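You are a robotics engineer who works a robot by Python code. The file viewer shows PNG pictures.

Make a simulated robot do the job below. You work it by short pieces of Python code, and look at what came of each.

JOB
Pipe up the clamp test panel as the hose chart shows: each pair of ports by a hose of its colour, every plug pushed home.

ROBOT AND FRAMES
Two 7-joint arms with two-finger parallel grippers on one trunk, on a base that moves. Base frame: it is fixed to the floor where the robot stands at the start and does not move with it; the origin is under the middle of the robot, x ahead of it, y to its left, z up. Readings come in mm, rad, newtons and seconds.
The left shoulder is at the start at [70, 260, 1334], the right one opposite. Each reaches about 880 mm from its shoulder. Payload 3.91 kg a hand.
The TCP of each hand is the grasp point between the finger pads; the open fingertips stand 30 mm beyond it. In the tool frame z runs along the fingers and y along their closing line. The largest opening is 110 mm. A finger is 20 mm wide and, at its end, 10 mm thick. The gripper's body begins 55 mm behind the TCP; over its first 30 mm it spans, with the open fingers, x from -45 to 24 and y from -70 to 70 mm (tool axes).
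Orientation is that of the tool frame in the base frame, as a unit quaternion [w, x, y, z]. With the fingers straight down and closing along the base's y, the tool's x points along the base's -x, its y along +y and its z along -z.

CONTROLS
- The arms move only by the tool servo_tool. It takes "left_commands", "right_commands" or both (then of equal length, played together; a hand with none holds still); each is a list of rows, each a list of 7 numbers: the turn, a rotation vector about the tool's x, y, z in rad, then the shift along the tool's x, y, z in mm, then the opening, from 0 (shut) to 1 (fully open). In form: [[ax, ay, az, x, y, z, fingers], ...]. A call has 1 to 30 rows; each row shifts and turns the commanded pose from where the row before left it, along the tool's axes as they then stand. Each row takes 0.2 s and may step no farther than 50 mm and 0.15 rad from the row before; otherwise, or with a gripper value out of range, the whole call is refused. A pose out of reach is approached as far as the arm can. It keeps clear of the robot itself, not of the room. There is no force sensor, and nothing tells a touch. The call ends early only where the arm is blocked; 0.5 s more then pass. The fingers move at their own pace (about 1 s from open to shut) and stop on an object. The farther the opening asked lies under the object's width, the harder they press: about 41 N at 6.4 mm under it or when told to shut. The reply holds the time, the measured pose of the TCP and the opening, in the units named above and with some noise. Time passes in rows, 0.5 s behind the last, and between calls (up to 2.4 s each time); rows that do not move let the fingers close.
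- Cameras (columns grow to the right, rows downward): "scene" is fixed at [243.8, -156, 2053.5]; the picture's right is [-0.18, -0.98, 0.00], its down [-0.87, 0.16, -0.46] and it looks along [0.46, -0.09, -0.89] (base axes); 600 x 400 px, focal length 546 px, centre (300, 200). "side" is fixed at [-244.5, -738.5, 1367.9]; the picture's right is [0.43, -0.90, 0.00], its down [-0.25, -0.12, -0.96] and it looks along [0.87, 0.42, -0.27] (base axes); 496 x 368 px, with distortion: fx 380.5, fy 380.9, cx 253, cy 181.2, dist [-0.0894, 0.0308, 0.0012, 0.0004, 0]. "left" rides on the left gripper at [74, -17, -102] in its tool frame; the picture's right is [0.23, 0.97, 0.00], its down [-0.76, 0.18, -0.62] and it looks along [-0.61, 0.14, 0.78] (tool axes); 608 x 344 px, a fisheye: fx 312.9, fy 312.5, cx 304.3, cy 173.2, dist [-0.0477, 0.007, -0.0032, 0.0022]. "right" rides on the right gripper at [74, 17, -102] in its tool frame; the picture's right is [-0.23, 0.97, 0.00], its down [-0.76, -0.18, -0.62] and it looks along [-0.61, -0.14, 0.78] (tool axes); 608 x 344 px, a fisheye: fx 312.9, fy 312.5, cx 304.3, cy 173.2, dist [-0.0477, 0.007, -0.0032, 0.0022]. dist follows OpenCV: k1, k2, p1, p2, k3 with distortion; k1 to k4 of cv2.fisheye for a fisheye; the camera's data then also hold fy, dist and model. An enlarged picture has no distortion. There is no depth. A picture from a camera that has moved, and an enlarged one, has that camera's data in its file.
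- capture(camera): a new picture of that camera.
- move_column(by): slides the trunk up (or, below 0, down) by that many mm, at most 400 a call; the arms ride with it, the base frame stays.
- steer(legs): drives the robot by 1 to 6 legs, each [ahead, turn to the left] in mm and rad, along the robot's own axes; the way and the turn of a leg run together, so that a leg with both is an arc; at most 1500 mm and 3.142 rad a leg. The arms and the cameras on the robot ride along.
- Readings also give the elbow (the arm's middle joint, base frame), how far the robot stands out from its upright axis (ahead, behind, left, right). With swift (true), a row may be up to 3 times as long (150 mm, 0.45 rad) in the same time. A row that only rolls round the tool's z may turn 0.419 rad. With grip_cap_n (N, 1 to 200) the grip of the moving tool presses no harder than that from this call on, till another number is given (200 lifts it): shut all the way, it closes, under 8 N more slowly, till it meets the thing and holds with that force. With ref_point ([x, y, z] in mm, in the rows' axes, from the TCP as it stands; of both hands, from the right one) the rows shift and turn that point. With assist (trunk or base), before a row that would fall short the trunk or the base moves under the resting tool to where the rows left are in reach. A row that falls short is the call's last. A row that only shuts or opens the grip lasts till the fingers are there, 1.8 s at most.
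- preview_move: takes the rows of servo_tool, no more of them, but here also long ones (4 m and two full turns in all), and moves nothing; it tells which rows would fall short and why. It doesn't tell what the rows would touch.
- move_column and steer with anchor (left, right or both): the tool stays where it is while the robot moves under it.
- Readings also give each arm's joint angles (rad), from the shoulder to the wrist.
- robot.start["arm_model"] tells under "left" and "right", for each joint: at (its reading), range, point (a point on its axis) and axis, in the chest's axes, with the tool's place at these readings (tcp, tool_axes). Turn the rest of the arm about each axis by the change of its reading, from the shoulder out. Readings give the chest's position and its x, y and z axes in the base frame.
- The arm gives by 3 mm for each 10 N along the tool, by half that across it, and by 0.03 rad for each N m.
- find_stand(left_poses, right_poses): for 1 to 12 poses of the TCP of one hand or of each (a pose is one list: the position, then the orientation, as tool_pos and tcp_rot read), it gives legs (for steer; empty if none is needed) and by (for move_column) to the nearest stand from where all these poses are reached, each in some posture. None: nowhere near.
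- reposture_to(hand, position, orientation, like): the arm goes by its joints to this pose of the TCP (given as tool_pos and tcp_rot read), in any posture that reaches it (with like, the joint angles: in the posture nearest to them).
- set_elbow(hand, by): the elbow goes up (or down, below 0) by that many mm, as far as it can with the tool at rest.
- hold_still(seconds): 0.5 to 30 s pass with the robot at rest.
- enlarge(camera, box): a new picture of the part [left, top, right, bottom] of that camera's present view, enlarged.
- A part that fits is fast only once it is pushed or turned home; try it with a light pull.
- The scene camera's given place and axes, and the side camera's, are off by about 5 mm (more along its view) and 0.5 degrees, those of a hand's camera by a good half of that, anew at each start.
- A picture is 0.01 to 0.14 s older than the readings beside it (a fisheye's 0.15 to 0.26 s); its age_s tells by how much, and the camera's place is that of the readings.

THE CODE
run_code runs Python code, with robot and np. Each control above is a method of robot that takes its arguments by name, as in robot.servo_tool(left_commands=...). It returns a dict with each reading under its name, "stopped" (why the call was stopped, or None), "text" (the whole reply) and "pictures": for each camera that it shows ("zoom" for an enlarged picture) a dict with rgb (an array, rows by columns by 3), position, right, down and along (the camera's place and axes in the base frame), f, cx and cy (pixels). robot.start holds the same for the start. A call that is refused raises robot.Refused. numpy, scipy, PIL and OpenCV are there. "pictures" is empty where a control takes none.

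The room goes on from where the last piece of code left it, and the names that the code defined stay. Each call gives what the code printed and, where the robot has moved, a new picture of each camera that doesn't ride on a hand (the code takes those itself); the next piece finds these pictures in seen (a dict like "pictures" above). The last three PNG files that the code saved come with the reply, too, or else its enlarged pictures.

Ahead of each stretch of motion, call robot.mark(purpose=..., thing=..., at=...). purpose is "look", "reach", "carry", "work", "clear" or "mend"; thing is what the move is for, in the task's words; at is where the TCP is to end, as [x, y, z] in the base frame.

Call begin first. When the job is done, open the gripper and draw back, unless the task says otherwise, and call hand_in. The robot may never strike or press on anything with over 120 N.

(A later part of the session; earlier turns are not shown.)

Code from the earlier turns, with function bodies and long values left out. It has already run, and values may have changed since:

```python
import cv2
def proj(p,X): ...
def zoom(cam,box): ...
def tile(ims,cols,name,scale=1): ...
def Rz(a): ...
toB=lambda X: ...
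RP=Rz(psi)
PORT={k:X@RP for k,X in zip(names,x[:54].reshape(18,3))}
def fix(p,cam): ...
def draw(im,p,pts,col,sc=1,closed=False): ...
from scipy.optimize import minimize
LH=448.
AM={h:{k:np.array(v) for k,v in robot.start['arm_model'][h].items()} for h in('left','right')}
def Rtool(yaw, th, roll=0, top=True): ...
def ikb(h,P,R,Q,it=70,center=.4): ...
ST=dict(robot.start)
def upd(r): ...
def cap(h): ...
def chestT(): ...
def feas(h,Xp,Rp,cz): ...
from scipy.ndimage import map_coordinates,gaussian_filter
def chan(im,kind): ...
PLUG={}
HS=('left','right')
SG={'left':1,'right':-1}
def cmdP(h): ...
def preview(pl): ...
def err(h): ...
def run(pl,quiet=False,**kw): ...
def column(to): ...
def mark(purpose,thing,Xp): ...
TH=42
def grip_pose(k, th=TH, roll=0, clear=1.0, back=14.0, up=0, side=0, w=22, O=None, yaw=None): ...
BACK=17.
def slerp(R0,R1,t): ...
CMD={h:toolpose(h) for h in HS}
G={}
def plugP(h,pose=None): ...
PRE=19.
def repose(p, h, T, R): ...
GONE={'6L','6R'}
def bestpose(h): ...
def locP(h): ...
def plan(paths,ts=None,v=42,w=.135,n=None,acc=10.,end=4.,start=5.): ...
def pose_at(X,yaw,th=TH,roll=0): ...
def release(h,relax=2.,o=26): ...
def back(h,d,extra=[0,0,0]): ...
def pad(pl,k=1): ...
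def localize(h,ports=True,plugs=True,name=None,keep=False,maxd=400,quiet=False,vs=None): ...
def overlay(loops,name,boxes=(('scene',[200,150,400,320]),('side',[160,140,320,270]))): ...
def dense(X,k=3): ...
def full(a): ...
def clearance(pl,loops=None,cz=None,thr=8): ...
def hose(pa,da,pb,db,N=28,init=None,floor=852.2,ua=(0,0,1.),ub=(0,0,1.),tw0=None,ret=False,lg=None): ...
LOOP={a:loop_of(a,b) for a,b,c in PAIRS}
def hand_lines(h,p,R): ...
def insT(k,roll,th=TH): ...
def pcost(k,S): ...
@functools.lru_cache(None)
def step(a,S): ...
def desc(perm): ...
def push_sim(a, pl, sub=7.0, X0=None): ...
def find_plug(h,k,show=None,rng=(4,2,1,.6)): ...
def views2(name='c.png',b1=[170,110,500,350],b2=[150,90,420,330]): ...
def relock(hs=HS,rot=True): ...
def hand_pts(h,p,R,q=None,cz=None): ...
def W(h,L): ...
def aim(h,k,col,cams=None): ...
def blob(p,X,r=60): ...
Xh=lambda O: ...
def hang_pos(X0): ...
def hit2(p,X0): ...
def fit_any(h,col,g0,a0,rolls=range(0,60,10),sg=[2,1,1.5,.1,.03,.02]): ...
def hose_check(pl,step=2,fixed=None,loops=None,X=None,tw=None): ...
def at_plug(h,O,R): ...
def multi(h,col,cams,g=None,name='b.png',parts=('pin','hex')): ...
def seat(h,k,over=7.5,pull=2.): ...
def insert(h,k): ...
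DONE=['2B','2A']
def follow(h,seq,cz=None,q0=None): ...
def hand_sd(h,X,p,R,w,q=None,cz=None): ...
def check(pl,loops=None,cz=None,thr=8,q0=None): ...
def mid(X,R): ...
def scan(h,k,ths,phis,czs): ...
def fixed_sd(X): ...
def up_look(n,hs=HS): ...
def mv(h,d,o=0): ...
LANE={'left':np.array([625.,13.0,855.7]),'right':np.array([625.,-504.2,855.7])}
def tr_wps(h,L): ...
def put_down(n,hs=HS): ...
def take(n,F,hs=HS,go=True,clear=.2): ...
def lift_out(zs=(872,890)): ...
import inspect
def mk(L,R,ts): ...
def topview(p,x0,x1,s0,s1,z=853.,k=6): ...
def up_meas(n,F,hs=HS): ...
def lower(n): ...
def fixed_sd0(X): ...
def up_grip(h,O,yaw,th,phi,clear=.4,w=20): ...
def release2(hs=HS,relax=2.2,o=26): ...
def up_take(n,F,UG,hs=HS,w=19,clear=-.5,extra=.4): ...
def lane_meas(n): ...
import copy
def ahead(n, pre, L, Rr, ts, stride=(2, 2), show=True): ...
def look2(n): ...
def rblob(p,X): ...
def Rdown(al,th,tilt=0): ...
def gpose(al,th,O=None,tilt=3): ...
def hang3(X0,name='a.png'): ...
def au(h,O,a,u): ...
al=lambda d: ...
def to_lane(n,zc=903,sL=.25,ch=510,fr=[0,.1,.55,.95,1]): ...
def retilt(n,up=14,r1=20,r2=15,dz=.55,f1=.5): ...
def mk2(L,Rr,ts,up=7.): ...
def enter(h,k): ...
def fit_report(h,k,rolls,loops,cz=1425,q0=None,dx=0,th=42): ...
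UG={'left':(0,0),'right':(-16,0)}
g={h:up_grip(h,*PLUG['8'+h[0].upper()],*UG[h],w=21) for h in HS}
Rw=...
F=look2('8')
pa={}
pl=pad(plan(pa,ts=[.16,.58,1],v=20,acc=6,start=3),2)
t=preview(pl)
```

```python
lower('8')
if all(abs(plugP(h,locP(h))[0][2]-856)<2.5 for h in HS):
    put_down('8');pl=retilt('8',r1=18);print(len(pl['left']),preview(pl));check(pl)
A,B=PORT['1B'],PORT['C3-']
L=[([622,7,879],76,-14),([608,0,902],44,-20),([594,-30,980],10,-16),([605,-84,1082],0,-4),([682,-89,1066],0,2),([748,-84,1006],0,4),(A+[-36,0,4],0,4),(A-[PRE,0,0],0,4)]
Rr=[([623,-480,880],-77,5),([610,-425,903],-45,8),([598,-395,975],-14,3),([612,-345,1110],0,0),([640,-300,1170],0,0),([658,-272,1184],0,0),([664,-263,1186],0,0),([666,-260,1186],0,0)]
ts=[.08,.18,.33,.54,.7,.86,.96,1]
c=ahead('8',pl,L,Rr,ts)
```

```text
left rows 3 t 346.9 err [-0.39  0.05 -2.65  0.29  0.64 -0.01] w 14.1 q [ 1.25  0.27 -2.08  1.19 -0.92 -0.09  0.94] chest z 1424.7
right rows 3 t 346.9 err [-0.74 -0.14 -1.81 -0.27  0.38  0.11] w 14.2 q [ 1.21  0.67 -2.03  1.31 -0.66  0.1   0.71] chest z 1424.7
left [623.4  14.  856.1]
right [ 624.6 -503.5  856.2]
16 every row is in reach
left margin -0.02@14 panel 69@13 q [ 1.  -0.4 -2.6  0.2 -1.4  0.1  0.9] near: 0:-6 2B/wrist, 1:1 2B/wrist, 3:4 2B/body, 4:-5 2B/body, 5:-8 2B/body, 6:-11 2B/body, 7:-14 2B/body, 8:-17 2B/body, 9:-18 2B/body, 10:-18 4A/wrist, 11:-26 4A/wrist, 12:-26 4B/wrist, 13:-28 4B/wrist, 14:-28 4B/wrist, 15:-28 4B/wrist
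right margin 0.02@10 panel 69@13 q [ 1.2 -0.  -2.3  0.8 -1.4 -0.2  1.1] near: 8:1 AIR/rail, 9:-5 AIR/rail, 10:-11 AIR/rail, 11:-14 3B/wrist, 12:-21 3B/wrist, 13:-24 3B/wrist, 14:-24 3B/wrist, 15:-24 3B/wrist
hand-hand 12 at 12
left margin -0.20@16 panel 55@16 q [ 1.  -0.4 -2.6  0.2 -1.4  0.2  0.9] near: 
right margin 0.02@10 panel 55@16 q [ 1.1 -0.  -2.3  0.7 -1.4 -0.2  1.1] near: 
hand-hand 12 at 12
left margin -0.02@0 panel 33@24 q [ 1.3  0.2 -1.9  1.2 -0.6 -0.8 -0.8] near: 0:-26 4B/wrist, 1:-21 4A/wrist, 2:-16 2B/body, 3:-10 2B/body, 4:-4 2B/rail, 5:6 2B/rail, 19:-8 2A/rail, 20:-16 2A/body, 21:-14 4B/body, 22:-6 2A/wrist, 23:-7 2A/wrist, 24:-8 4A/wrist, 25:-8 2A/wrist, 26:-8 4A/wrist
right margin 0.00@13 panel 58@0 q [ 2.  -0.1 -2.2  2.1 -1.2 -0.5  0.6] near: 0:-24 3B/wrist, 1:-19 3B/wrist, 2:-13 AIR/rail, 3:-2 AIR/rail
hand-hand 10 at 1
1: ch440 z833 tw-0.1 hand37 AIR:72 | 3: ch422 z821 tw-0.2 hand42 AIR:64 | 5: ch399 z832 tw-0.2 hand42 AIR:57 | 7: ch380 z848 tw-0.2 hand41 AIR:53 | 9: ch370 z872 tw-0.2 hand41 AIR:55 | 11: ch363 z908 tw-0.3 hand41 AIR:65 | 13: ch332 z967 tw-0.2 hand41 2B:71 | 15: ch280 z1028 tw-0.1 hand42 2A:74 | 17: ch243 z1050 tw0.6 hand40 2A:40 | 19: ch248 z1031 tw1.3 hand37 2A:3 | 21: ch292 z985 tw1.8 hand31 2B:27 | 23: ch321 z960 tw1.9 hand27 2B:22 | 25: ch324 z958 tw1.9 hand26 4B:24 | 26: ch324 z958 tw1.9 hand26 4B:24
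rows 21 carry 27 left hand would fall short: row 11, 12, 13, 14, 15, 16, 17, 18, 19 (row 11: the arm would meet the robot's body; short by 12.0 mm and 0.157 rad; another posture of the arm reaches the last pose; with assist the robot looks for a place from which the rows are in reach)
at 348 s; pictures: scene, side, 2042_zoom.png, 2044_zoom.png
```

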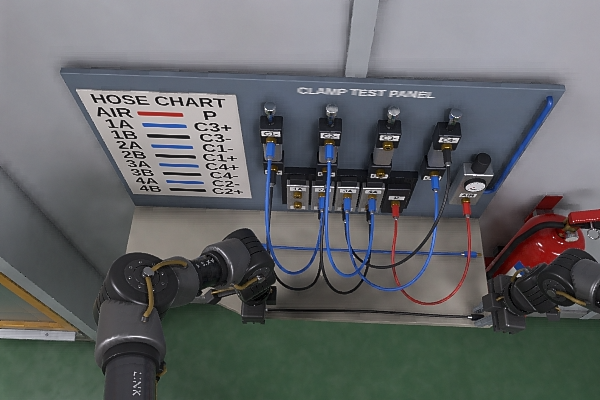

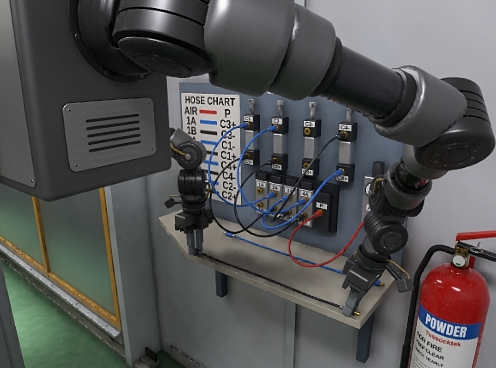

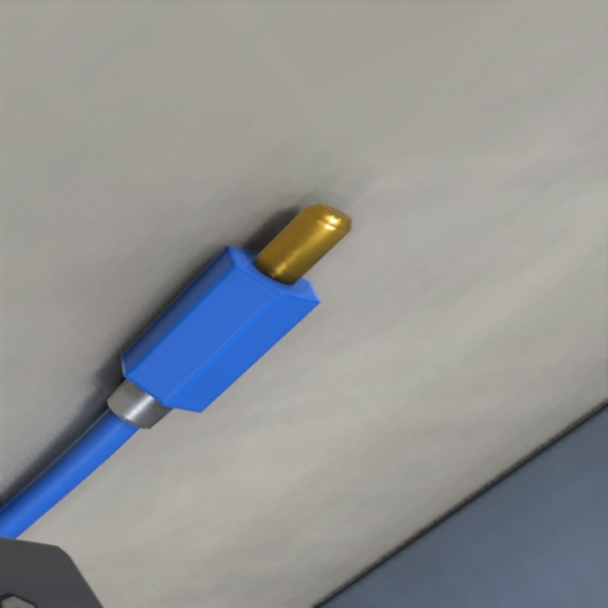

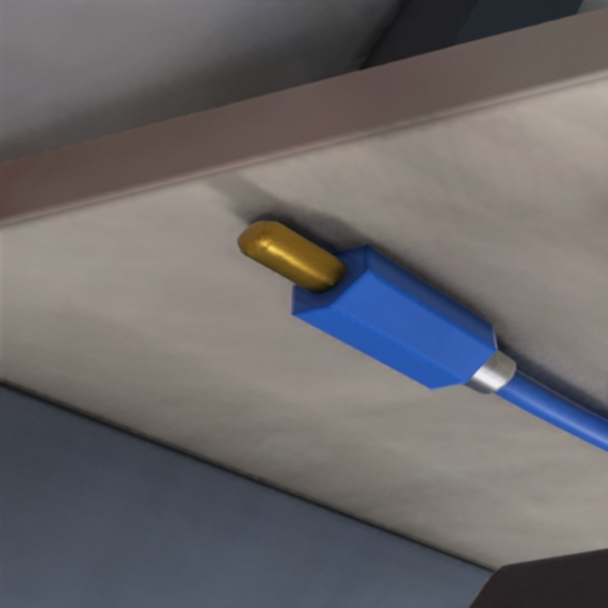

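```python
print(ST['left_elbow'])
c_,Rc_=chestT();p,R=cmdP('left');pu=p+[-4,0,26];Ru=Rtool(90,8,-10);pu=p+24*R[:,2]+[-5,0,26]-24*Ru[:,2]
qa=np.array(ST['left_joint angles']);qb=np.array([.25,-.17,.12,1.48,0.,-1.59,-1.71])
for f in (0,.2,.35,.5,.65,.8):
    P_,R_=feas('left',pu,Ru,1425);q,e,mg,pts=ikb('left',P_[None],R_[None],(qa+(qb-qa)*f)[None],it=40,center=0.)
    M,Q=follow('left',pl['left'][4:],None,q[0]);print(f,np.round(q[0],2),'elbow z',round((c_+Rc_@pts[0][3])[2]),'-> end',np.round(Q[-1],2),round(M.min(),2))
```

```text
[523.6, 29.9, 1293.7]
0 [ 1.3   0.27 -2.09  1.43 -1.01 -0.4   1.16] elbow z 1309 -> end [ 1.02 -0.4  -2.57  0.25 -1.42  0.06  0.89] -0.02
0.2 [ 1.06  0.35 -1.62  1.37 -1.25 -0.64  0.94] elbow z 1246 -> end [ 1.02 -0.4  -2.57  0.25 -1.42  0.06  0.89] -0.02
0.35 [ 0.81  0.32 -1.09  1.3  -1.46 -0.95  0.71] elbow z 1181 -> end [ 1.02 -0.4  -2.57  0.25 -1.42  0.06  0.89] -0.02
0.5 [ 0.44  0.05 -0.18  1.3  -1.46 -1.61  0.02] elbow z 1096 -> end [ 0.64 -0.02 -0.79  0.88 -0.68 -1.86 -0.32] 0.14
0.65 [ 0.3   0.06 -0.26  1.49 -0.62 -1.64 -0.75] elbow z 1072 -> end [ 0.62  0.01 -0.88  0.96 -0.38 -1.86 -0.56] 0.14
0.8 [ 0.28  0.08 -0.38  1.53 -0.12 -1.64 -1.12] elbow z 1069 -> end [ 0.62  0.03 -1.    0.99 -0.03 -1.86 -0.83] 0.14
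at 348 s; pictures: none, as the robot has not moved
```

```python
def retilt(n,up=14,r1=20,r2=15,z1=24,z2=24,t1=12,t2=34,ds=0):
    pa={}
    for h in HS:
        O,yaw=PLUG[n+h[0].upper()];yaw=np.pi/2*SG[h];gp_=grip_pose(None,back=BACK,O=O,yaw=yaw);c=O-[0,15*SG[h],0];p0,R0=cmdP(h);z0=(p0+24*R0[:,2])[2]-c[2]
        th0=np.degrees(np.arcsin(R0[1,2]*SG[h]));ra,rb,za,zb,ta,tb,d=(r1,r2,z1,z2,t1,t2,ds) if h=='left' else (20,15,24,24,.5*th0+12.5,34,0)
        pre=[(p0+[0,0,9],R0,21)] if z0<12 else []
        pa[h]=pre+[(*pose_at(c+[-8,d,za],90*SG[h],ta,-SG[h]*ra),21),(*pose_at(c+[-6,d*.6,zb],90*SG[h],tb,-SG[h]*rb),21),(gp_[0]+[0,0,up],gp_[1],21)]
    return pad(plan(pa,ts=[.07,.42,.73,1] if z0<12 else [.4,.72,1]),2)
for kw in [dict(),dict(r1=26,r2=22),dict(r1=26,r2=22,z1=40,z2=45),dict(r1=20,r2=20,z1=45,z2=50,t1=18,t2=38),dict(r1=14,r2=14,z1=45,z2=50,t1=20,t2=40),dict(r1=30,r2=28,z1=30,z2=35,t1=18,t2=38)]:
    pl=retilt('8',**kw);M,Q=follow('left',pl['left']);print(kw,len(pl['left']),np.round(Q[-1],2),round(M.min(),2),preview(pl)[:90]);c=ahead('8',pl,L,Rr,ts,show=False)
```

```text
{} 16 [ 0.96 -0.22 -1.29  0.23 -1.34 -1.19  0.44] 0.0 every row is in reach
rows 21 carry 27 left hand would fall short: row 11, 12, 13, 14, 15, 16, 17, 18, 19 (row 11: the arm would meet the robot's body; short by 14.0 mm and 0.175 rad; another posture of the arm reaches the last pose; with assist the robot looks for a place from which the rows are in reach)
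{'r1': 26, 'r2': 22} 17 [ 0.95 -0.22 -1.26  0.24 -1.34 -1.23  0.44] 0.0 every row is in reach
rows 22 carry 27 left hand would fall short: row 12, 13, 14, 15, 16, 17, 18, 19, 20 (row 12: the arm would meet the robot's body; short by 14.0 mm and 0.192 rad; another posture of the arm reaches the last pose; with assist the robot looks for a place from which the rows are in reach)
{'r1': 26, 'r2': 22, 'z1': 40, 'z2': 45} 17 [ 1.02 -0.4  -2.57  0.25 -1.42  0.06  0.89] -0.02 every row is in reach
rows 22 carry 27 left hand would fall short: row 8, 12, 13, 14, 15, 16, 17, 18, 19, 20 (row 8: joint 5 at its end (1 is at the shoulder); short by 4.0 mm and 0.052 rad; another posture of the arm reaches the last pose; with assist the robot looks for a place from which the rows are in reach)
{'r1': 20, 'r2': 20, 'z1': 45, 'z2': 50, 't1': 18, 't2': 38} 17 [ 1.02 -0.4  -2.57  0.25 -1.42  0.06  0.89] -0.02 every row is in reach
rows 22 carry 27 left hand would fall short: row 8, 9, 10 (row 8: the arm can't take that pose from this posture; short by 4.0 mm and 0.035 rad; another posture of the arm reaches the last pose; with assist the robot looks for a place from which the rows are in reach)
{'r1': 14, 'r2': 14, 'z1': 45, 'z2': 50, 't1': 20, 't2': 40} 16 [ 1.02 -0.4  -2.57  0.25 -1.42  0.06  0.89] -0.02 every row is in reach
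rows 21 carry 27 left hand would fall short: row 7, 8, 9 (row 7: joint 5 at its end (1 is at the shoulder); short by 5.0 mm and 0.035 rad; another posture of the arm reaches the last pose; with assist the robot looks for a place from which the rows are in reach)
{'r1': 30, 'r2': 28, 'z1': 30, 'z2': 35, 't1': 18, 't2': 38} 18 [ 1.02 -0.4  -2.57  0.25 -1.42  0.06  0.89] -0.02 every row is in reach
rows 22 carry 27 left hand would fall short: row 8, 12, 13, 14, 15, 16, 17, 18, 19, 20 (row 8: the arm would meet the robot's body; short by 3.0 mm and 0.052 rad; another posture of the arm reaches the last pose; with assist the robot looks for a place from which the rows are in reach)
at 348 s; pictures: scene, side
```

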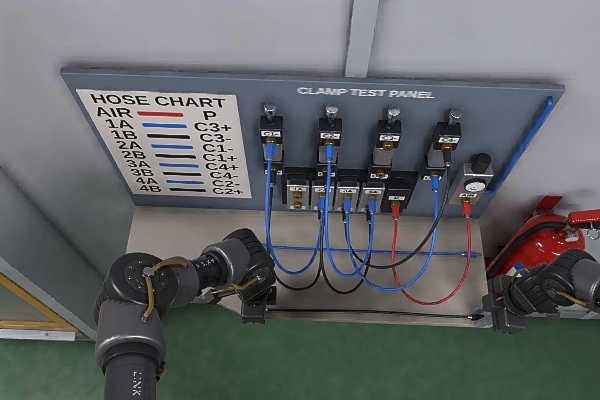

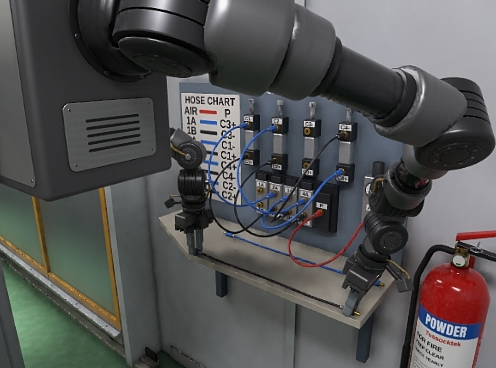

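```python
O=PLUG['8L'][0];c=O-[0,15,0]
for th,ro,z in ((5,-12,26),(12,-20,26),(12,-26,26),(20,-20,26),(25,-25,26),(0,-25,26)):
    p,R=pose_at(c+[-8,0,z],90,th,ro);P_,R_=feas('left',p,R,1425);row=[]
    rg=AM['left']['range'].copy();AM['left']['range']=rg+[-.6,.6]
    for f in np.linspace(0,1,11):
        q,e,mg,pts=ikb('left',P_[None],R_[None],(qa+(qb-qa)*f)[None],it=40,center=0.);row.append('%d:%.2f/%.2f'%((c_+Rc_@pts[0][3])[2],q[0][4],q[0][5]))
    AM['left']['range']=rg;print(th,ro,' '.join(row))
```

```text
5 -12 1305:-0.93/-0.45 1276:-1.05/-0.54 1241:-1.17/-0.66 1198:-1.30/-0.83 1150:-1.44/-1.07 1092:-1.42/-1.48 1071:-0.86/-1.57 1065:-0.45/-1.58 1063:-0.16/-1.58 1063:0.05/-1.58 1063:0.15/-1.58
12 -20 1294:-1.03/-0.66 1264:-1.13/-0.76 1226:-1.24/-0.90 1181:-1.33/-1.09 1124:-1.32/-1.35 1092:-0.95/-1.49 1080:-0.47/-1.51 1076:-0.15/-1.52 1074:0.10/-1.52 1074:0.22/-1.52 1073:0.32/-1.52
12 -26 1286:-1.01/-0.81 1254:-1.09/-0.91 1216:-1.16/-1.04 1170:-1.17/-1.20 1127:-1.00/-1.35 1103:-0.62/-1.42 1092:-0.26/-1.44 1086:-0.01/-1.44 1082:0.20/-1.44 1079:0.34/-1.44 1077:0.47/-1.43
20 -20 1286:-1.21/-0.64 1255:-1.32/-0.78 1218:-1.43/-0.97 1166:-1.55/-1.25 1111:-1.33/-1.58 1095:-0.77/-1.61 1092:-0.31/-1.61 1092:-0.00/-1.61 1092:0.21/-1.61 1092:0.32/-1.61 1092:0.40/-1.61
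25 -25 1271:-1.32/-0.73 1240:-1.43/-0.90 1197:-1.55/-1.15 1139:-1.58/-1.52 1111:-0.99/-1.64 1108:-0.48/-1.64 1108:-0.05/-1.63 1108:0.19/-1.63 1109:0.36/-1.64 1109:0.47/-1.64 1109:0.53/-1.64
0 -25 1292:-0.65/-0.74 1263:-0.73/-0.79 1230:-0.80/-0.86 1192:-0.86/-0.95 1148:-0.89/-1.06 1101:-0.83/-1.19 1071:-0.60/-1.28 1059:-0.35/-1.31 1053:-0.13/-1.32 1051:0.03/-1.33 1049:0.17/-1.32
at 348 s; pictures: none, as the robot has not moved
```

```python
def lift_lean(n):
    pa={}
    for h in HS:
        O=PLUG[n+h[0].upper()][0];c=O-[0,15*SG[h],0];p0,R0=cmdP(h);th0=np.degrees(np.arcsin(R0[1,2]*SG[h]))
        pa[h]=[(p0+[0,0,10],R0,21),(*pose_at(c+[-8,0,30],90*SG[h],min(th0+16,8),-SG[h]*20),21)]
    return plan(pa,ts=[.2,1])
pl=lift_lean('8');t=preview(pl);print(len(pl['left']),t)
if t.startswith('every'):
    mark('clear','black hose',pl['left'][-1][0]);run(pl)
    r=upd(robot.set_elbow(hand='left',by=float(1098-ST['left_elbow'][2])));print(r['stopped'],ST['left_elbow'],ST['left_joint angles'],np.round(err('left'),1),ST['time'])
def retilt2(n,up=14):
    pa={}
    for h in HS:
        O,yaw=PLUG[n+h[0].upper()];yaw=np.pi/2*SG[h];gp_=grip_pose(None,back=BACK,O=O,yaw=yaw);c=O-[0,15*SG[h],0]
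        pa[h]=[(*pose_at(c+[-6,0,25],90*SG[h],32,-SG[h]*15),21),(gp_[0]+[0,0,up],gp_[1],21)]
    return pad(plan(pa,ts=[.6,1]),2)
pl=retilt2('8');print(len(pl['left']),preview(pl));c=ahead('8',pl,L,Rr,ts)
```

```text
7 every row is in reach
left rows 7 t 349.3 err [-1.28 -0.26 -1.57  0.27  0.35 -0.1 ] w 21.0 q [ 1.27  0.3  -2.13  1.56 -0.94 -0.64  1.24] chest z 1425.0
right rows 7 t 349.3 err [ 0.94 -0.76 -1.79 -0.39  0.25  0.42] w 20.6 q [ 1.23  0.69 -2.09  1.7  -0.63 -0.62  0.87] chest z 1425.0
None [365.4, 73.2, 1107.3] [0.457, 0.286, -0.627, 1.503, -1.227, -1.365, 0.211] [-1.1  0.1 -2.1  0.1  0.5 -0.2] 351.6
12 every row is in reach
left margin 0.14@8 panel 55@12 q [ 0.7 -0.  -0.8  0.8 -0.7 -1.8 -0.3] near: 
right margin 0.02@9 panel 55@12 q [ 1.1 -0.  -2.3  0.7 -1.4 -0.2  1.1] near: 
hand-hand 78 at 11
left margin 0.12@12 panel 33@24 q [ 1.3  0.2 -1.9  1.2 -0.6 -0.8 -0.8] near: 0:-29 4B/wrist, 1:-19 4B/wrist, 2:-16 2B/body, 3:-10 2B/body, 4:-4 2B/rail, 5:6 2B/rail, 19:-8 2A/rail, 20:-16 2A/body, 21:-14 4B/body, 22:-6 2A/wrist, 23:-7 2A/wrist, 24:-8 4A/wrist, 25:-8 2A/wrist, 26:-8 4A/wrist
right margin 0.00@12 panel 58@0 q [ 2.  -0.1 -2.2  2.1 -1.2 -0.5  0.6] near: 0:-24 3B/wrist, 1:-19 3B/wrist, 2:-13 AIR/rail, 3:-2 AIR/rail
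hand-hand 72 at 3
1: ch440 z833 tw-0.1 hand37 AIR:72 | 3: ch422 z821 tw-0.2 hand42 AIR:64 | 5: ch399 z832 tw-0.2 hand42 AIR:57 | 7: ch380 z848 tw-0.2 hand41 AIR:53 | 9: ch370 z872 tw-0.2 hand41 AIR:55 | 11: ch363 z908 tw-0.3 hand41 AIR:65 | 13: ch332 z967 tw-0.2 hand41 2B:71 | 15: ch280 z1028 tw-0.1 hand42 2A:74 | 17: ch243 z1050 tw0.6 hand40 2A:40 | 19: ch248 z1031 tw1.3 hand37 2A:3 | 21: ch292 z985 tw1.8 hand31 2B:27 | 23: ch321 z960 tw1.9 hand27 2B:22 | 25: ch324 z958 tw1.9 hand26 4B:24 | 26: ch324 z958 tw1.9 hand26 4B:24
rows 19 carry 27 every row is in reach
at 352 s; pictures: scene, side
```

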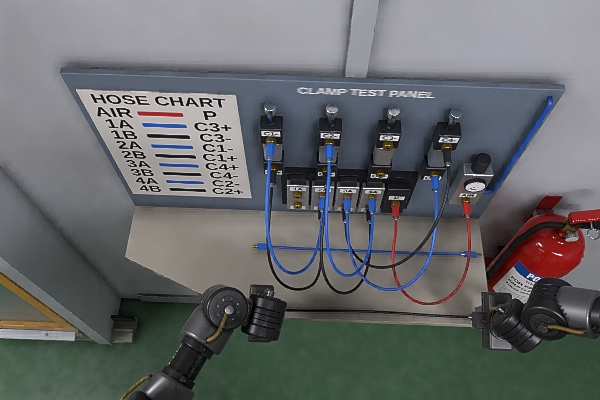

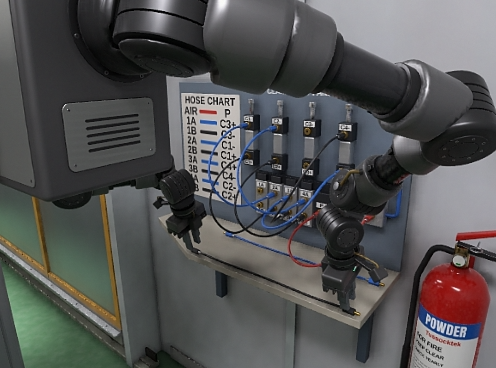

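```python
gs=[fix(zoom('scene',[245,150,405,310]),'scene'),fix(zoom('side',[190,115,330,255]),'side')]
def fit_loop(k,col,gs,sig=(6,3,1.5),prior=25.):
    X=LOOP[k];t=np.linspace(0,1,len(X));Bs=np.stack([np.sin(np.pi*t)**2,np.sin(np.pi*t)**2*np.cos(np.pi*t)*2],1);x=np.zeros(6)
    for sg in sig:
        chs=[gaussian_filter(chan(g['rgb'],'b') if col=='b' else -np.clip(g['rgb'].astype(np.float32).max(-1),50,100)/50,sg) for g in gs]
        def f(v):
            Y=dense(X+Bs@v.reshape(2,3));e=0
            for g,ch in zip(gs,chs): uv=proj(g,toB(Y));e-=map_coordinates(ch,[uv[:,1]-.5,uv[:,0]-.5],order=1,mode='nearest').mean()
            L_=np.linalg.norm(np.diff(Y,axis=0),axis=1).sum();return e+.02*(v@v)/prior**2+.002*(L_-LH)**2
        x=minimize(f,x if sg!=sig[0] or k!='2B' else np.array([8,-12,-19,0,0,0.]),method='Powell',options=dict(xtol=.05,ftol=1e-5)).x
    print(k,np.round(x,1));return X+Bs@x.reshape(2,3)
LOOP0=dict(LOOP);NEW={k:fit_loop(k,c_,gs,sig=(4,2)) for k,c_ in(('2B','k'),('2A','b'),('4B','k'),('4A','b'))}
ims=[]
for g in gs:
    im=cv2.resize(g['rgb'],None,fx=1.6,fy=1.6,interpolation=cv2.INTER_CUBIC)
    for X in NEW.values(): draw(im,g,toB(X),(0,255,0),1.6)
    ims.append(im)
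tile(ims,2,'a.png')
for k in NEW: print(k,np.round(NEW[k][12::2]).astype(int).tolist())
```

```text
2B [  7.9 -16.2 -26.    1.   -6.5   2.9]
2A [ 1.2 -2.3 -7.6  0.7  0.3 -1.2]
4B [-2.7 -6.7 -5.6  3.8 -0.7  4.6]
4A [-0.2  0.5 -5.5 -1.1  0.1  1.8]
2B [[641, -93, 949], [638, -69, 970], [645, -49, 995], [661, -35, 1023], [683, -27, 1049], [708, -25, 1073], [735, -26, 1093], [765, -28, 1106], [797, -30, 1112]]
2A [[642, -75, 1046], [640, -59, 1073], [647, -45, 1102], [662, -36, 1130], [682, -31, 1155], [707, -29, 1177], [735, -29, 1194], [765, -29, 1206], [797, -30, 1210]]
4B [[632, -189, 969], [627, -168, 990], [634, -150, 1014], [651, -139, 1038], [674, -133, 1060], [702, -132, 1080], [732, -134, 1096], [764, -137, 1107], [797, -138, 1112]]
4A [[640, -181, 1050], [638, -164, 1075], [646, -151, 1103], [662, -142, 1130], [683, -137, 1154], [707, -136, 1176], [735, -136, 1194], [765, -137, 1206], [797, -138, 1210]]
at 352 s; pictures: a.png
```

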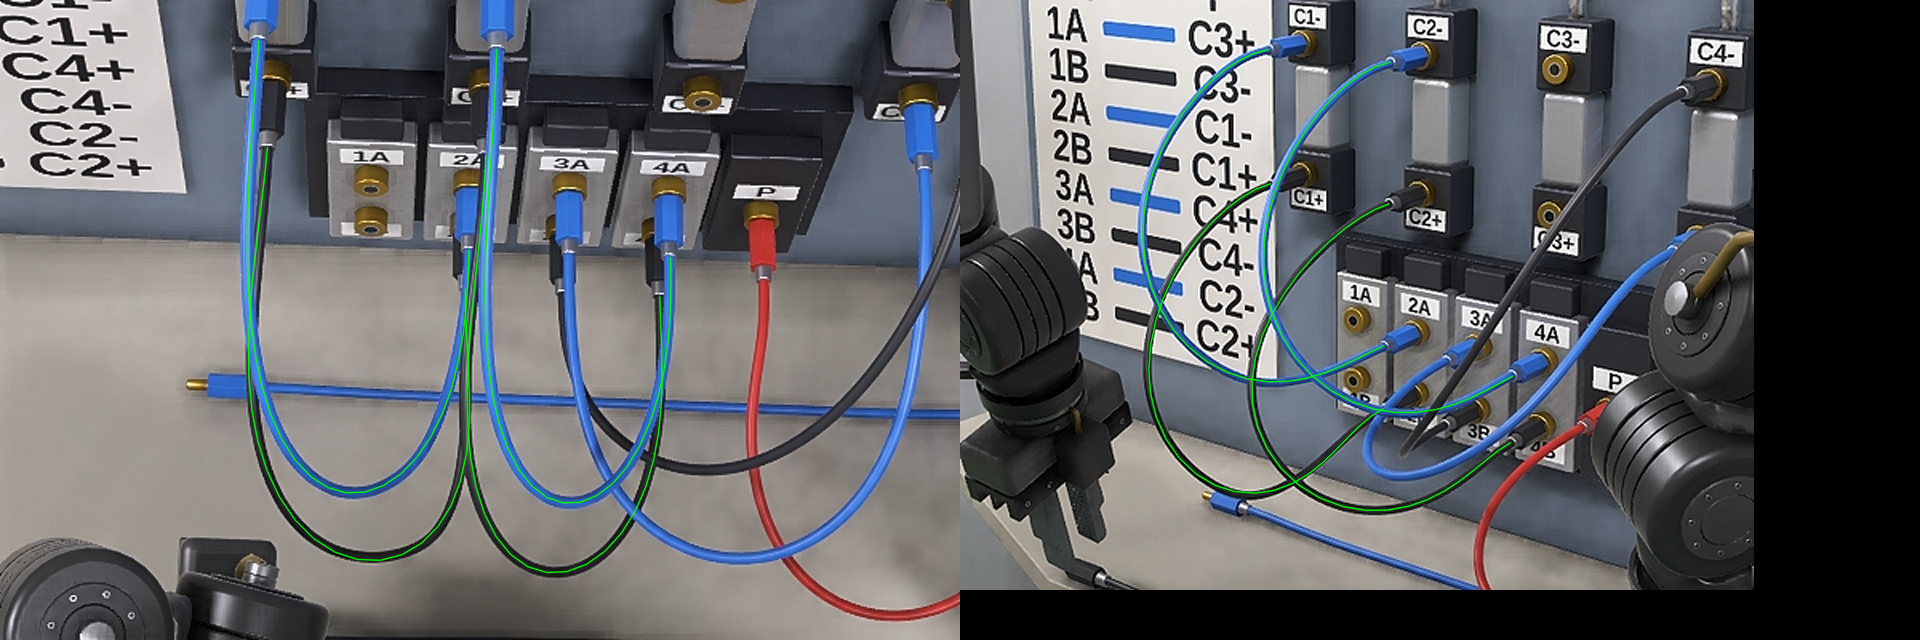

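```python
LOOP.update(NEW)
sv8={k:copy.deepcopy(PLUG[k]) for k in('3L','3R')}
for x_ in (645,652):
  for sh in (0,):
    pa={}
    for h in HS:
        O=np.array([x_,LANE[h][1]+sh,855.7]);gp_=grip_pose(None,back=BACK,O=O,yaw=np.pi/2*SG[h]);c=O-[0,15*SG[h],0]
        pa[h]=[(*pose_at(c+[-8,0,25],90*SG[h],32,-SG[h]*15),21),(gp_[0]+[0,0,14],gp_[1],21),(gp_[0]-[0,0,1],gp_[1],21)]
    p2=plan(pa,ts=[.55,.92,1]);print(x_,preview(p2)[:250]);check(p2,thr=-25)
fit_report('left','1A',(-60,-70,-80,-90),DONE)
fit_report('right','C3+',(-5,0,5,10),DONE)
fit_report('left','1B',(-50,-60,-70,-80),DONE+['1A'])
```

```text
645 every row is in reach
left margin 0.22@7 panel 54@10 q [ 0.8 -0.1 -0.9  0.6 -0.7 -1.7 -0.3] near: 7:-27 4B/wrist, 8:-39 4B/wrist, 9:-40 4B/wrist, 10:-39 4B/wrist
right margin 0.03@8 panel 54@10 q [ 1.1 -0.1 -2.2  0.5 -1.4 -0.3  0.9] near: 8:-35 3B/wrist, 9:-37 3B/wrist, 10:-33 3B/wrist
hand-hand 88 at 9
652 every row is in reach
left margin 0.25@7 panel 54@10 q [ 0.8 -0.1 -0.9  0.6 -0.7 -1.6 -0.3] near: 7:-30 4B/wrist, 8:-39 4B/wrist, 9:-38 4B/wrist, 10:-36 4B/wrist
right margin 0.03@8 panel 54@10 q [ 1.  -0.1 -2.1  0.3 -1.4 -0.3  0.7] near: 8:-37 3B/wrist, 9:-39 3B/wrist, 10:-37 3B/wrist
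hand-hand 92 at 9
1A -60 m 0.84 fix 21 2B -12@67(body) slope 0.19@67
1A -70 m 0.87 fix 24 2B -4@84(body) slope 0.05@78
1A -80 m 0.81 fix 36 2B 7@84(body) slope -0.08@89
1A -90 m 0.64 fix 50 
C3+ -5 m 0.40 fix 40 
C3+ 0 m 0.46 fix 40 
C3+ 5 m 0.52 fix 41 
C3+ 10 m 0.59 fix 42 
1B -50 m 0.76 fix 51 1A 7@-6(finger) slope -0.23@66
1B -60 m 0.79 fix 56 
1B -70 m 0.75 fix 67 
1B -80 m 0.49 fix 61
at 352 s; pictures: scene, side
```

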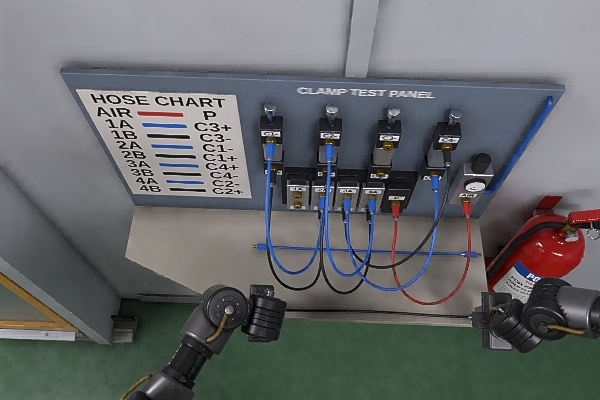

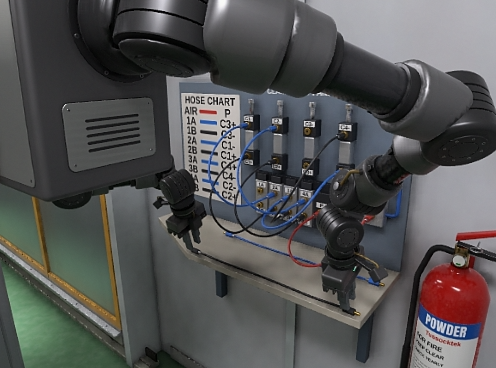

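```python
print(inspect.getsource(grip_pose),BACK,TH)
for th in (34,38,42):
  for cz in (1425,1410,1395):
    pa={}
    for h in HS:
        O=np.array([653,LANE[h][1],855.7]);c=O-[0,15*SG[h],0];R=Rtool(90*SG[h],th,0);p=O-R@np.array([7,0,38.])
        pa[h]=[(*pose_at(c+[-8,0,25],90*SG[h],th-10,-SG[h]*15),21),(p+[0,0,14],R,21),(p-[0,0,1],R,21)]
    p2=plan(pa,ts=[.55,.92,1]);row=[]
    for h in HS:
        M,Q=follow(h,p2[h],cz);p,R,_=p2[h][-1];row.append('%s m %.2f q %s loops %s'%(h[0],M.min(),np.round(Q[-1],2),{a:int(min(d.min() for d in hand_sd(h,full(a),p,R,20,Q[-1],cz).values())-3) for a in DONE if min(d.min() for d in hand_sd(h,full(a),p,R,20,Q[-1],cz).values())<3}))
    print(th,cz,' | '.join(row))
fit_report('left','1A',(-75,-85,-92),DONE,th=35)
fit_report('right','C3+',(0,5),DONE,th=35)
scan('left','3L',(-24,-18,-12),(0,4,8),(1395,1410))
scan('right','3R',(-24,-18,-12),(0,3),(1380,1395,1410))
```

```text
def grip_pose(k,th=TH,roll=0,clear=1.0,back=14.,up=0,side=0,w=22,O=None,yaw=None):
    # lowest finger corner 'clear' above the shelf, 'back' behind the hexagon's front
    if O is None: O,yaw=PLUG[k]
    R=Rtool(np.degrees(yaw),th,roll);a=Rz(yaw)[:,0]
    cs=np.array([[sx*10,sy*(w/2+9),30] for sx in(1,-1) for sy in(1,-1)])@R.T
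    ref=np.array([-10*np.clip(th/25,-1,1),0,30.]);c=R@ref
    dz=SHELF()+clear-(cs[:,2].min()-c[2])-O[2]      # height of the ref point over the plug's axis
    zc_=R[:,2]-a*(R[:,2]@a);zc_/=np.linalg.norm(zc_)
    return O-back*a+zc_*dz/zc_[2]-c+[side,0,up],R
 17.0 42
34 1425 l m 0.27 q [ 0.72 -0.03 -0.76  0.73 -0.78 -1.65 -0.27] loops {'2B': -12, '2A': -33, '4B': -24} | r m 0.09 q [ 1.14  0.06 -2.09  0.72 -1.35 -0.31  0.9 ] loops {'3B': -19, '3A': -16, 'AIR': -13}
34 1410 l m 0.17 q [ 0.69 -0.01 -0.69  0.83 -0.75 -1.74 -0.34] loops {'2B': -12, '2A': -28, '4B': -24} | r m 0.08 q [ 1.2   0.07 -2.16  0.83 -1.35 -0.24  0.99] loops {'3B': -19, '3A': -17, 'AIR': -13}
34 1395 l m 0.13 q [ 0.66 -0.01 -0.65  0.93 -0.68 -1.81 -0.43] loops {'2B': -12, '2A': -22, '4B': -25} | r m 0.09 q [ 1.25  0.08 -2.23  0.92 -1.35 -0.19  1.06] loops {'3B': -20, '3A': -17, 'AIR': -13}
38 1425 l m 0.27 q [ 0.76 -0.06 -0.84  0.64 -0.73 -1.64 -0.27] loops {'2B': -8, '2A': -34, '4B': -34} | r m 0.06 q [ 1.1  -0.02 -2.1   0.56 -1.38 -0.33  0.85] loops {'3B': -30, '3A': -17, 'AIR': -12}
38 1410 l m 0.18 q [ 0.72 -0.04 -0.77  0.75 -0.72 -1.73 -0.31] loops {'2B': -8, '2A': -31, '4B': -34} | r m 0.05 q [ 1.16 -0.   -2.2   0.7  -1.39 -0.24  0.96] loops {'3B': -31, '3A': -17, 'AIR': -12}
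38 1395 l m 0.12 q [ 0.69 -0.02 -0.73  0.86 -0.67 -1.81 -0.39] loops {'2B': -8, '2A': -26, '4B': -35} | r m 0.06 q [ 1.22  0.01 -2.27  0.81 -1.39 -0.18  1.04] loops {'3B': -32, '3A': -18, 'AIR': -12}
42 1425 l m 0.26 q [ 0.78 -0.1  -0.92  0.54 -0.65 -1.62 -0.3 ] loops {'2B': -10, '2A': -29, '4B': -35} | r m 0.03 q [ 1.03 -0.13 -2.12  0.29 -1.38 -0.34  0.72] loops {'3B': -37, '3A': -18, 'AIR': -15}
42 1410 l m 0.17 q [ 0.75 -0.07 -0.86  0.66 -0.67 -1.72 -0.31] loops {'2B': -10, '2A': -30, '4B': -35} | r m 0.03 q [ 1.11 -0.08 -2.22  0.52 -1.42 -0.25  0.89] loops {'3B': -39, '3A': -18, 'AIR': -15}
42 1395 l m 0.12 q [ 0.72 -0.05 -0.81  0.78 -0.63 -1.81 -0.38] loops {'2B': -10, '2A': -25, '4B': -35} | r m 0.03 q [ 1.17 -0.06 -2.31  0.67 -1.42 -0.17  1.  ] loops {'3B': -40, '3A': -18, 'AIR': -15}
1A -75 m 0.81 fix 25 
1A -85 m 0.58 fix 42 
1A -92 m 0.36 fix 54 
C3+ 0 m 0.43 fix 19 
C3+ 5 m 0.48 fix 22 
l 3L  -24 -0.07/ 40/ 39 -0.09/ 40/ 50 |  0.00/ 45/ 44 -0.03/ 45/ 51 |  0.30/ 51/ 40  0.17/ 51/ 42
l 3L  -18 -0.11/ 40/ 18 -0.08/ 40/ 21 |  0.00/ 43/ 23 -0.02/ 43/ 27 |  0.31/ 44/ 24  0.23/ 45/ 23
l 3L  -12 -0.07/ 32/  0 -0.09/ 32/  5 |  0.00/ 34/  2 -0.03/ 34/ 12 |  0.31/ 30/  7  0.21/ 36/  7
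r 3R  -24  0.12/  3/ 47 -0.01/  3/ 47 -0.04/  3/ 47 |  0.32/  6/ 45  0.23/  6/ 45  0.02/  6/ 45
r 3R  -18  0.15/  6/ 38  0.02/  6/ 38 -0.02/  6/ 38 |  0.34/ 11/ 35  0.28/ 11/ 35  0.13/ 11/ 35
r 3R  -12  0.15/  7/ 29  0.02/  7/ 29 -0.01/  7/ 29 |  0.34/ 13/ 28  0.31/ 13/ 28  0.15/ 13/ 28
at 352 s; pictures: none, as the robot has not moved
```

```python
PLUG.update(sv8)
scan('left','3L',(-20,-14,-8),(0,2,4),(1340,1360,1375))
scan('right','3R',(-18,-14,-10),(0,2,4),(1340,1360,1375))
h='right';p,R=up_grip(h,*PLUG['3R'],-14,2);M,Q=follow(h,[(p+[-60,0,150],R,20),(p+[0,0,18],R,20),(p,R,20)],1360,[1.1,.4,-1.,1.,-.9,-.4,0.]);X=np.delete(hand_pts(h,p,R,Q[-1],1360),range(38,50),0);d=fixed_sd(X);i=np.argsort(d)[:5];print(np.round(X[i]),np.round(d[i]),i)
print({k:int(v.min()) for k,v in hand_sd(h,np.linspace(PORT['AIR']+[10,0,0],PORT['AIR']-[35,0,0],10),p,R,20,Q[-1],1360).items()})
```

```text
l 3L  -20  0.16/ 39/ 19  0.01/ 40/ 24 -0.02/ 40/ 24 |  0.32/ 43/ 21  0.18/ 43/ 21  0.04/ 43/ 25 |  0.37/ 46/ 29  0.34/ 46/ 24  0.22/ 46/ 23
l 3L  -14  0.11/ 26/  0  0.00/ 29/  0 -0.12/ 32/  0 |  0.29/ 27/  4  0.14/ 29/  3  0.01/ 33/  6 |  0.37/ 29/ 12  0.33/ 29/  7  0.20/ 32/  7
l 3L   -8  0.02/  9/-14 -0.02/ 16/-12 -0.19/ 13/-11 |  0.21/ 10/-10  0.06/ 16/-10 -0.01/ 20/-10 |  0.36/ 12/ -4  0.26/ 16/ -5  0.12/ 21/ -6
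r 3R  -18  0.39/  6/ 38  0.29/  6/ 38  0.19/  6/ 38 |  0.38/  9/ 36  0.37/  9/ 36  0.34/  9/ 36 |  0.35/ 13/ 34  0.37/ 13/ 34  0.35/ 13/ 34
r 3R  -14  0.39/  6/ 32  0.30/  6/ 32  0.19/  6/ 32 |  0.35/ 10/ 31  0.37/ 10/ 31  0.35/ 10/ 31 |  0.35/ 14/ 30  0.37/ 14/ 30  0.35/ 14/ 30
r 3R  -10  0.39/  7/ 27  0.30/  7/ 27  0.18/  7/ 27 |  0.34/ 11/ 26  0.36/ 11/ 26  0.35/ 11/ 26 |  0.34/ 15/ 25  0.36/ 15/ 25  0.34/ 15/ 25
[[ 772. -601.  967.]
 [ 828. -478.  996.]
 [ 829. -471.  967.]
 [ 756. -597.  950.]
 [ 799. -478.  995.]] [10. 12. 19. 26. 27.] [42  0  1 40  2]
{'finger': 87, 'rail': 67, 'body': 41, 'neck': 47, 'cam': 110, 'wrist': 65, 'arm': 122}
at 352 s; pictures: none, as the robot has not moved
```

```python
for h in HS: GONE.discard('8'+h[0].upper())
UG={'left':(-16,3),'right':(-8,3.5)}
g={h:up_grip(h,*PLUG['3'+h[0].upper()],*UG[h],w=21) for h in HS}
pa={'left':[(*pose_at([650,22,925],90,-6,-14),21),(*pose_at([700,14,958],90,-15,-9),21)],'right':[(*pose_at([645,-505,925],-90,-3,14),21),(*pose_at([695,-498,958],-90,-8,8),21)]}
pl=plan(pa,ts=[.55,1]);t=preview(pl);print(len(pl['left']),t);q=check(pl)
sv=dict(CMD)
for h in HS: CMD[h]=(toB(pl[h][-1][0]-[0,0,70]),RP@pl[h][-1][1])
p2=pad(plan({h:[(g[h][0]+[-22,0,22],slerp(pl[h][-1][1],g[h][1],.7),21),(g[h][0]+[-1.5,0,14],g[h][1],21)] for h in HS},v=26),2);check(p2,cz=1355,q0=q);CMD.update(sv)
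```

```text
7 every row is in reach
left margin 0.02@2 panel 66@6 q [ 1.   0.5 -1.   1.2 -1.3 -0.4  0.3] near: 
right margin 0.50@6 panel 76@6 q [ 1.3  0.7 -1.8  1.4 -1.  -0.1  0.7] near: 
hand-hand 368 at 0
left margin 0.19@0 panel 36@5 q [ 1.3  0.1 -2.2  0.4 -0.8  0.6  0.6] near: 
right margin 0.44@7 panel 10@5 q [ 1.3  0.3 -1.9  0.6 -1.   0.3  0.4] near: 
hand-hand 435 at 5
at 352 s; pictures: scene, side
```

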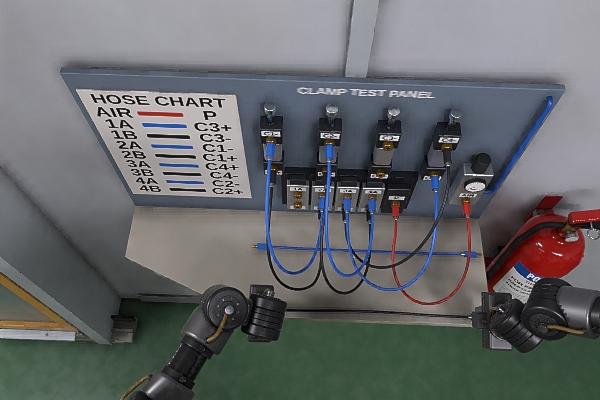

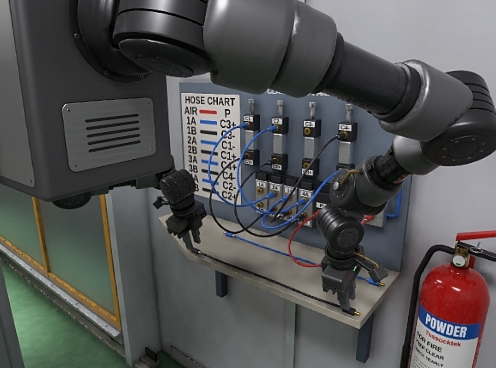

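```python
pa={'left':[(*pose_at([650,22,935],90,-6,-16),21),(*pose_at([705,14,983],90,-15,-11),21)],'right':[(*pose_at([645,-505,935],-90,-3,14),21),(*pose_at([700,-498,983],-90,-8,8),21)]}
pl=plan(pa,ts=[.5,1]);t=preview(pl);print(len(pl['left']),t);q=check(pl)
if t.startswith('every'):
    mark('reach','blue hose',pl['left'][-1][0]-[0,0,95]);run(pl);column(ST['chest position'][2]-95)
    for h in HS: localize(h)
    EH=dense(np.array([[800,-645,988],[793,-612,980],[793,-580,910],[793,-572,700.]]));ims=[]
    for p_ in (fix(zoom('side',[380,225,480,330]),'side'),fix(zoom('scene',[470,200,570,290]),'scene'),repose(cap('right'),'right',*bestpose('right'))):
        im=p_['rgb'].copy();draw(im,p_,toB(EH),(0,255,0),1);ims.append(im)
    tile(ims,3,'a.png')
```

```text
8 every row is in reach
left margin 0.00@2 panel 59@7 q [ 1.   0.5 -1.1  1.3 -1.3 -0.4  0.4] near: 
right margin 0.45@7 panel 86@7 q [ 1.4  0.7 -1.8  1.4 -1.  -0.1  0.7] near: 
hand-hand 366 at 0
left rows 8 t 353.7 err [ 0.75  0.5  -2.87 -0.02  0.27  0.07] w 21.0 q [ 0.91  0.42 -0.77  1.19 -1.42 -0.57  0.32] chest z 1423.7
right rows 8 t 353.7 err [ 0.91  1.45 -2.16 -0.09  0.42  0.2 ] w 20.6 q [ 1.46  0.66 -1.99  1.43 -0.89 -0.02  0.8 ] chest z 1423.7
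column -95.0 [array([-0.6,  0.2, -1.2, -0.1,  0.2, -0. ]), array([ 0.7,  1.4, -1.5, -0.1,  0.4,  0.2])]
left seen 3L:0.8 
   loc-reading [1.14 1.39 0.58] loc-cam [ 0.8   1.76 -1.11] loc-cmd [ 0.59  1.57 -0.58] [-0.06  0.06 -0.01] sd [0.38 0.45 0.39]
right seen 3R:0.6 8R:0.4 
   loc-reading [ 1.33  0.87 -0.08] loc-cam [ 1.87 -0.85  0.73] loc-cmd [ 2.1   2.27 -1.53] [-0.11  0.29  0.2 ] sd [0.26 0.26 0.26]
at 356 s; pictures: scene, side, a.png
```

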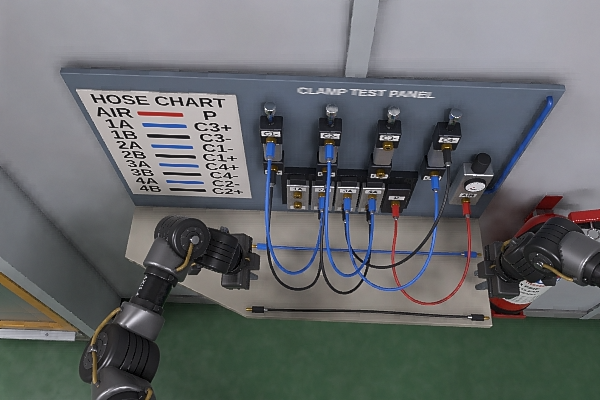

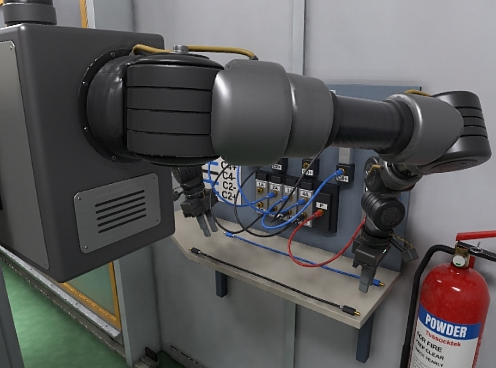

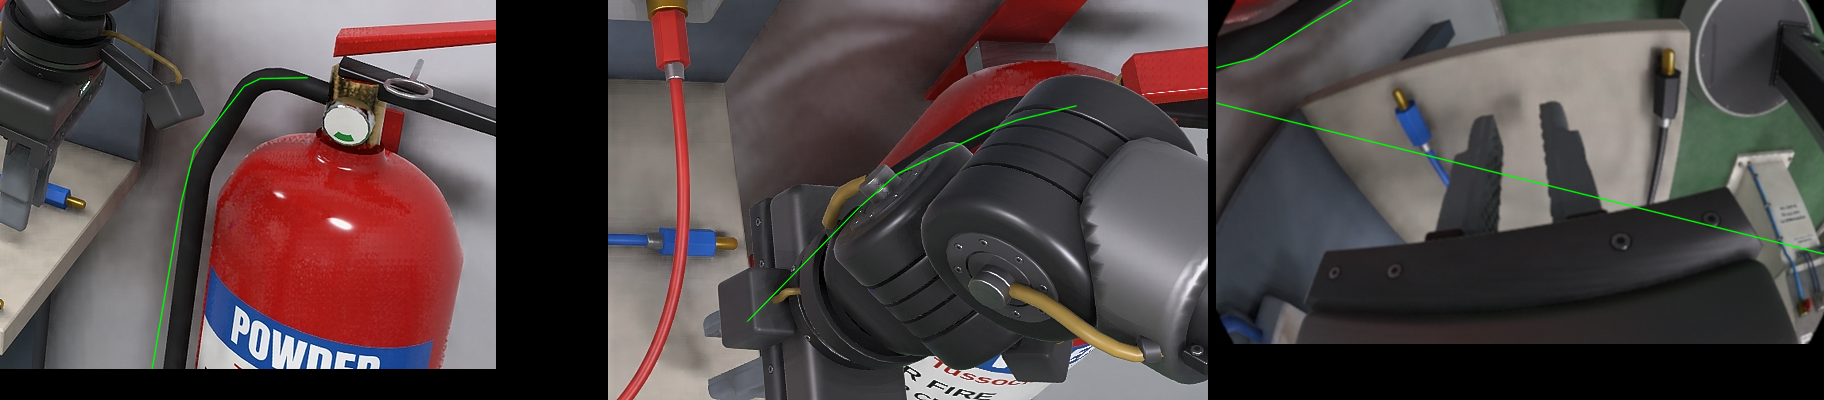

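```python
relock();UG={'left':(-16,3),'right':(-7,3.5)}
g={h:up_grip(h,*PLUG['3'+h[0].upper()],*UG[h],w=21) for h in HS}
pl=pad(plan({h:[(g[h][0]+[-22,0,22],slerp(cmdP(h)[1],g[h][1],.7),21),(g[h][0]+[-2,0,14],g[h][1],21)] for h in HS},v=24),2);t=preview(pl);print(t);check(pl)
M,Q=follow('left',pl['left']+[(*g['left'],21)]*2);print(np.round(Q[-1],2))
if t.startswith('every'):
    mark('reach','blue hose',pl['left'][-1][0]);run(pl);F=look2('3');views2('c.png',[420,170,560,300],[320,180,460,320])
```

```text
every row is in reach
left margin 0.10@0 panel 36@6 q [ 1.3  0.1 -2.   0.5 -1.   0.5  0.5] near: 
right margin 0.45@6 panel 7@4 q [ 1.4  0.4 -1.9  0.8 -1.   0.3  0.5] near: 1:8 AIR/body, 2:7 AIR/body
hand-hand 436 at 4
[ 1.33  0.09 -2.13  0.45 -0.86  0.61  0.57]
left rows 7 t 357.6 err [ 0.15 -2.49 -1.51 -0.28  0.06 -0.12] w 21.0 q [ 1.31  0.04 -1.91  0.27 -1.08  0.51  0.31] chest z 1327.7
right rows 7 t 357.6 err [-1.49  0.07 -0.8  -0.1  -0.21  0.04] w 20.6 q [ 1.43  0.39 -2.09  0.85 -0.92  0.32  0.64] chest z 1327.7
left seen 8L:0.6 
   loc-reading [ 0.01  1.5  -0.11] loc-cam [ 0.48  0.48 -0.82] loc-cmd [ 0.17 -0.96 -1.63] [-0.19  0.06 -0.05] sd [0.5  0.34 0.37]
right seen 3R:0.4 8R:0.5 
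   loc-reading [0.39 0.82 0.55] loc-cam [-0.71 -0.23 -0.97] loc-cmd [-1.12  0.87 -0.25] [-0.14 -0.14  0.04] sd [0.25 0.24 0.26]
3L moved [6.9  0.02 0.  ] yaw 86.7 67 0.08
3R moved [0.04 0.05 0.01] yaw -89.7 81 0.08
at 358 s; pictures: scene, side, a.png, c.png
```

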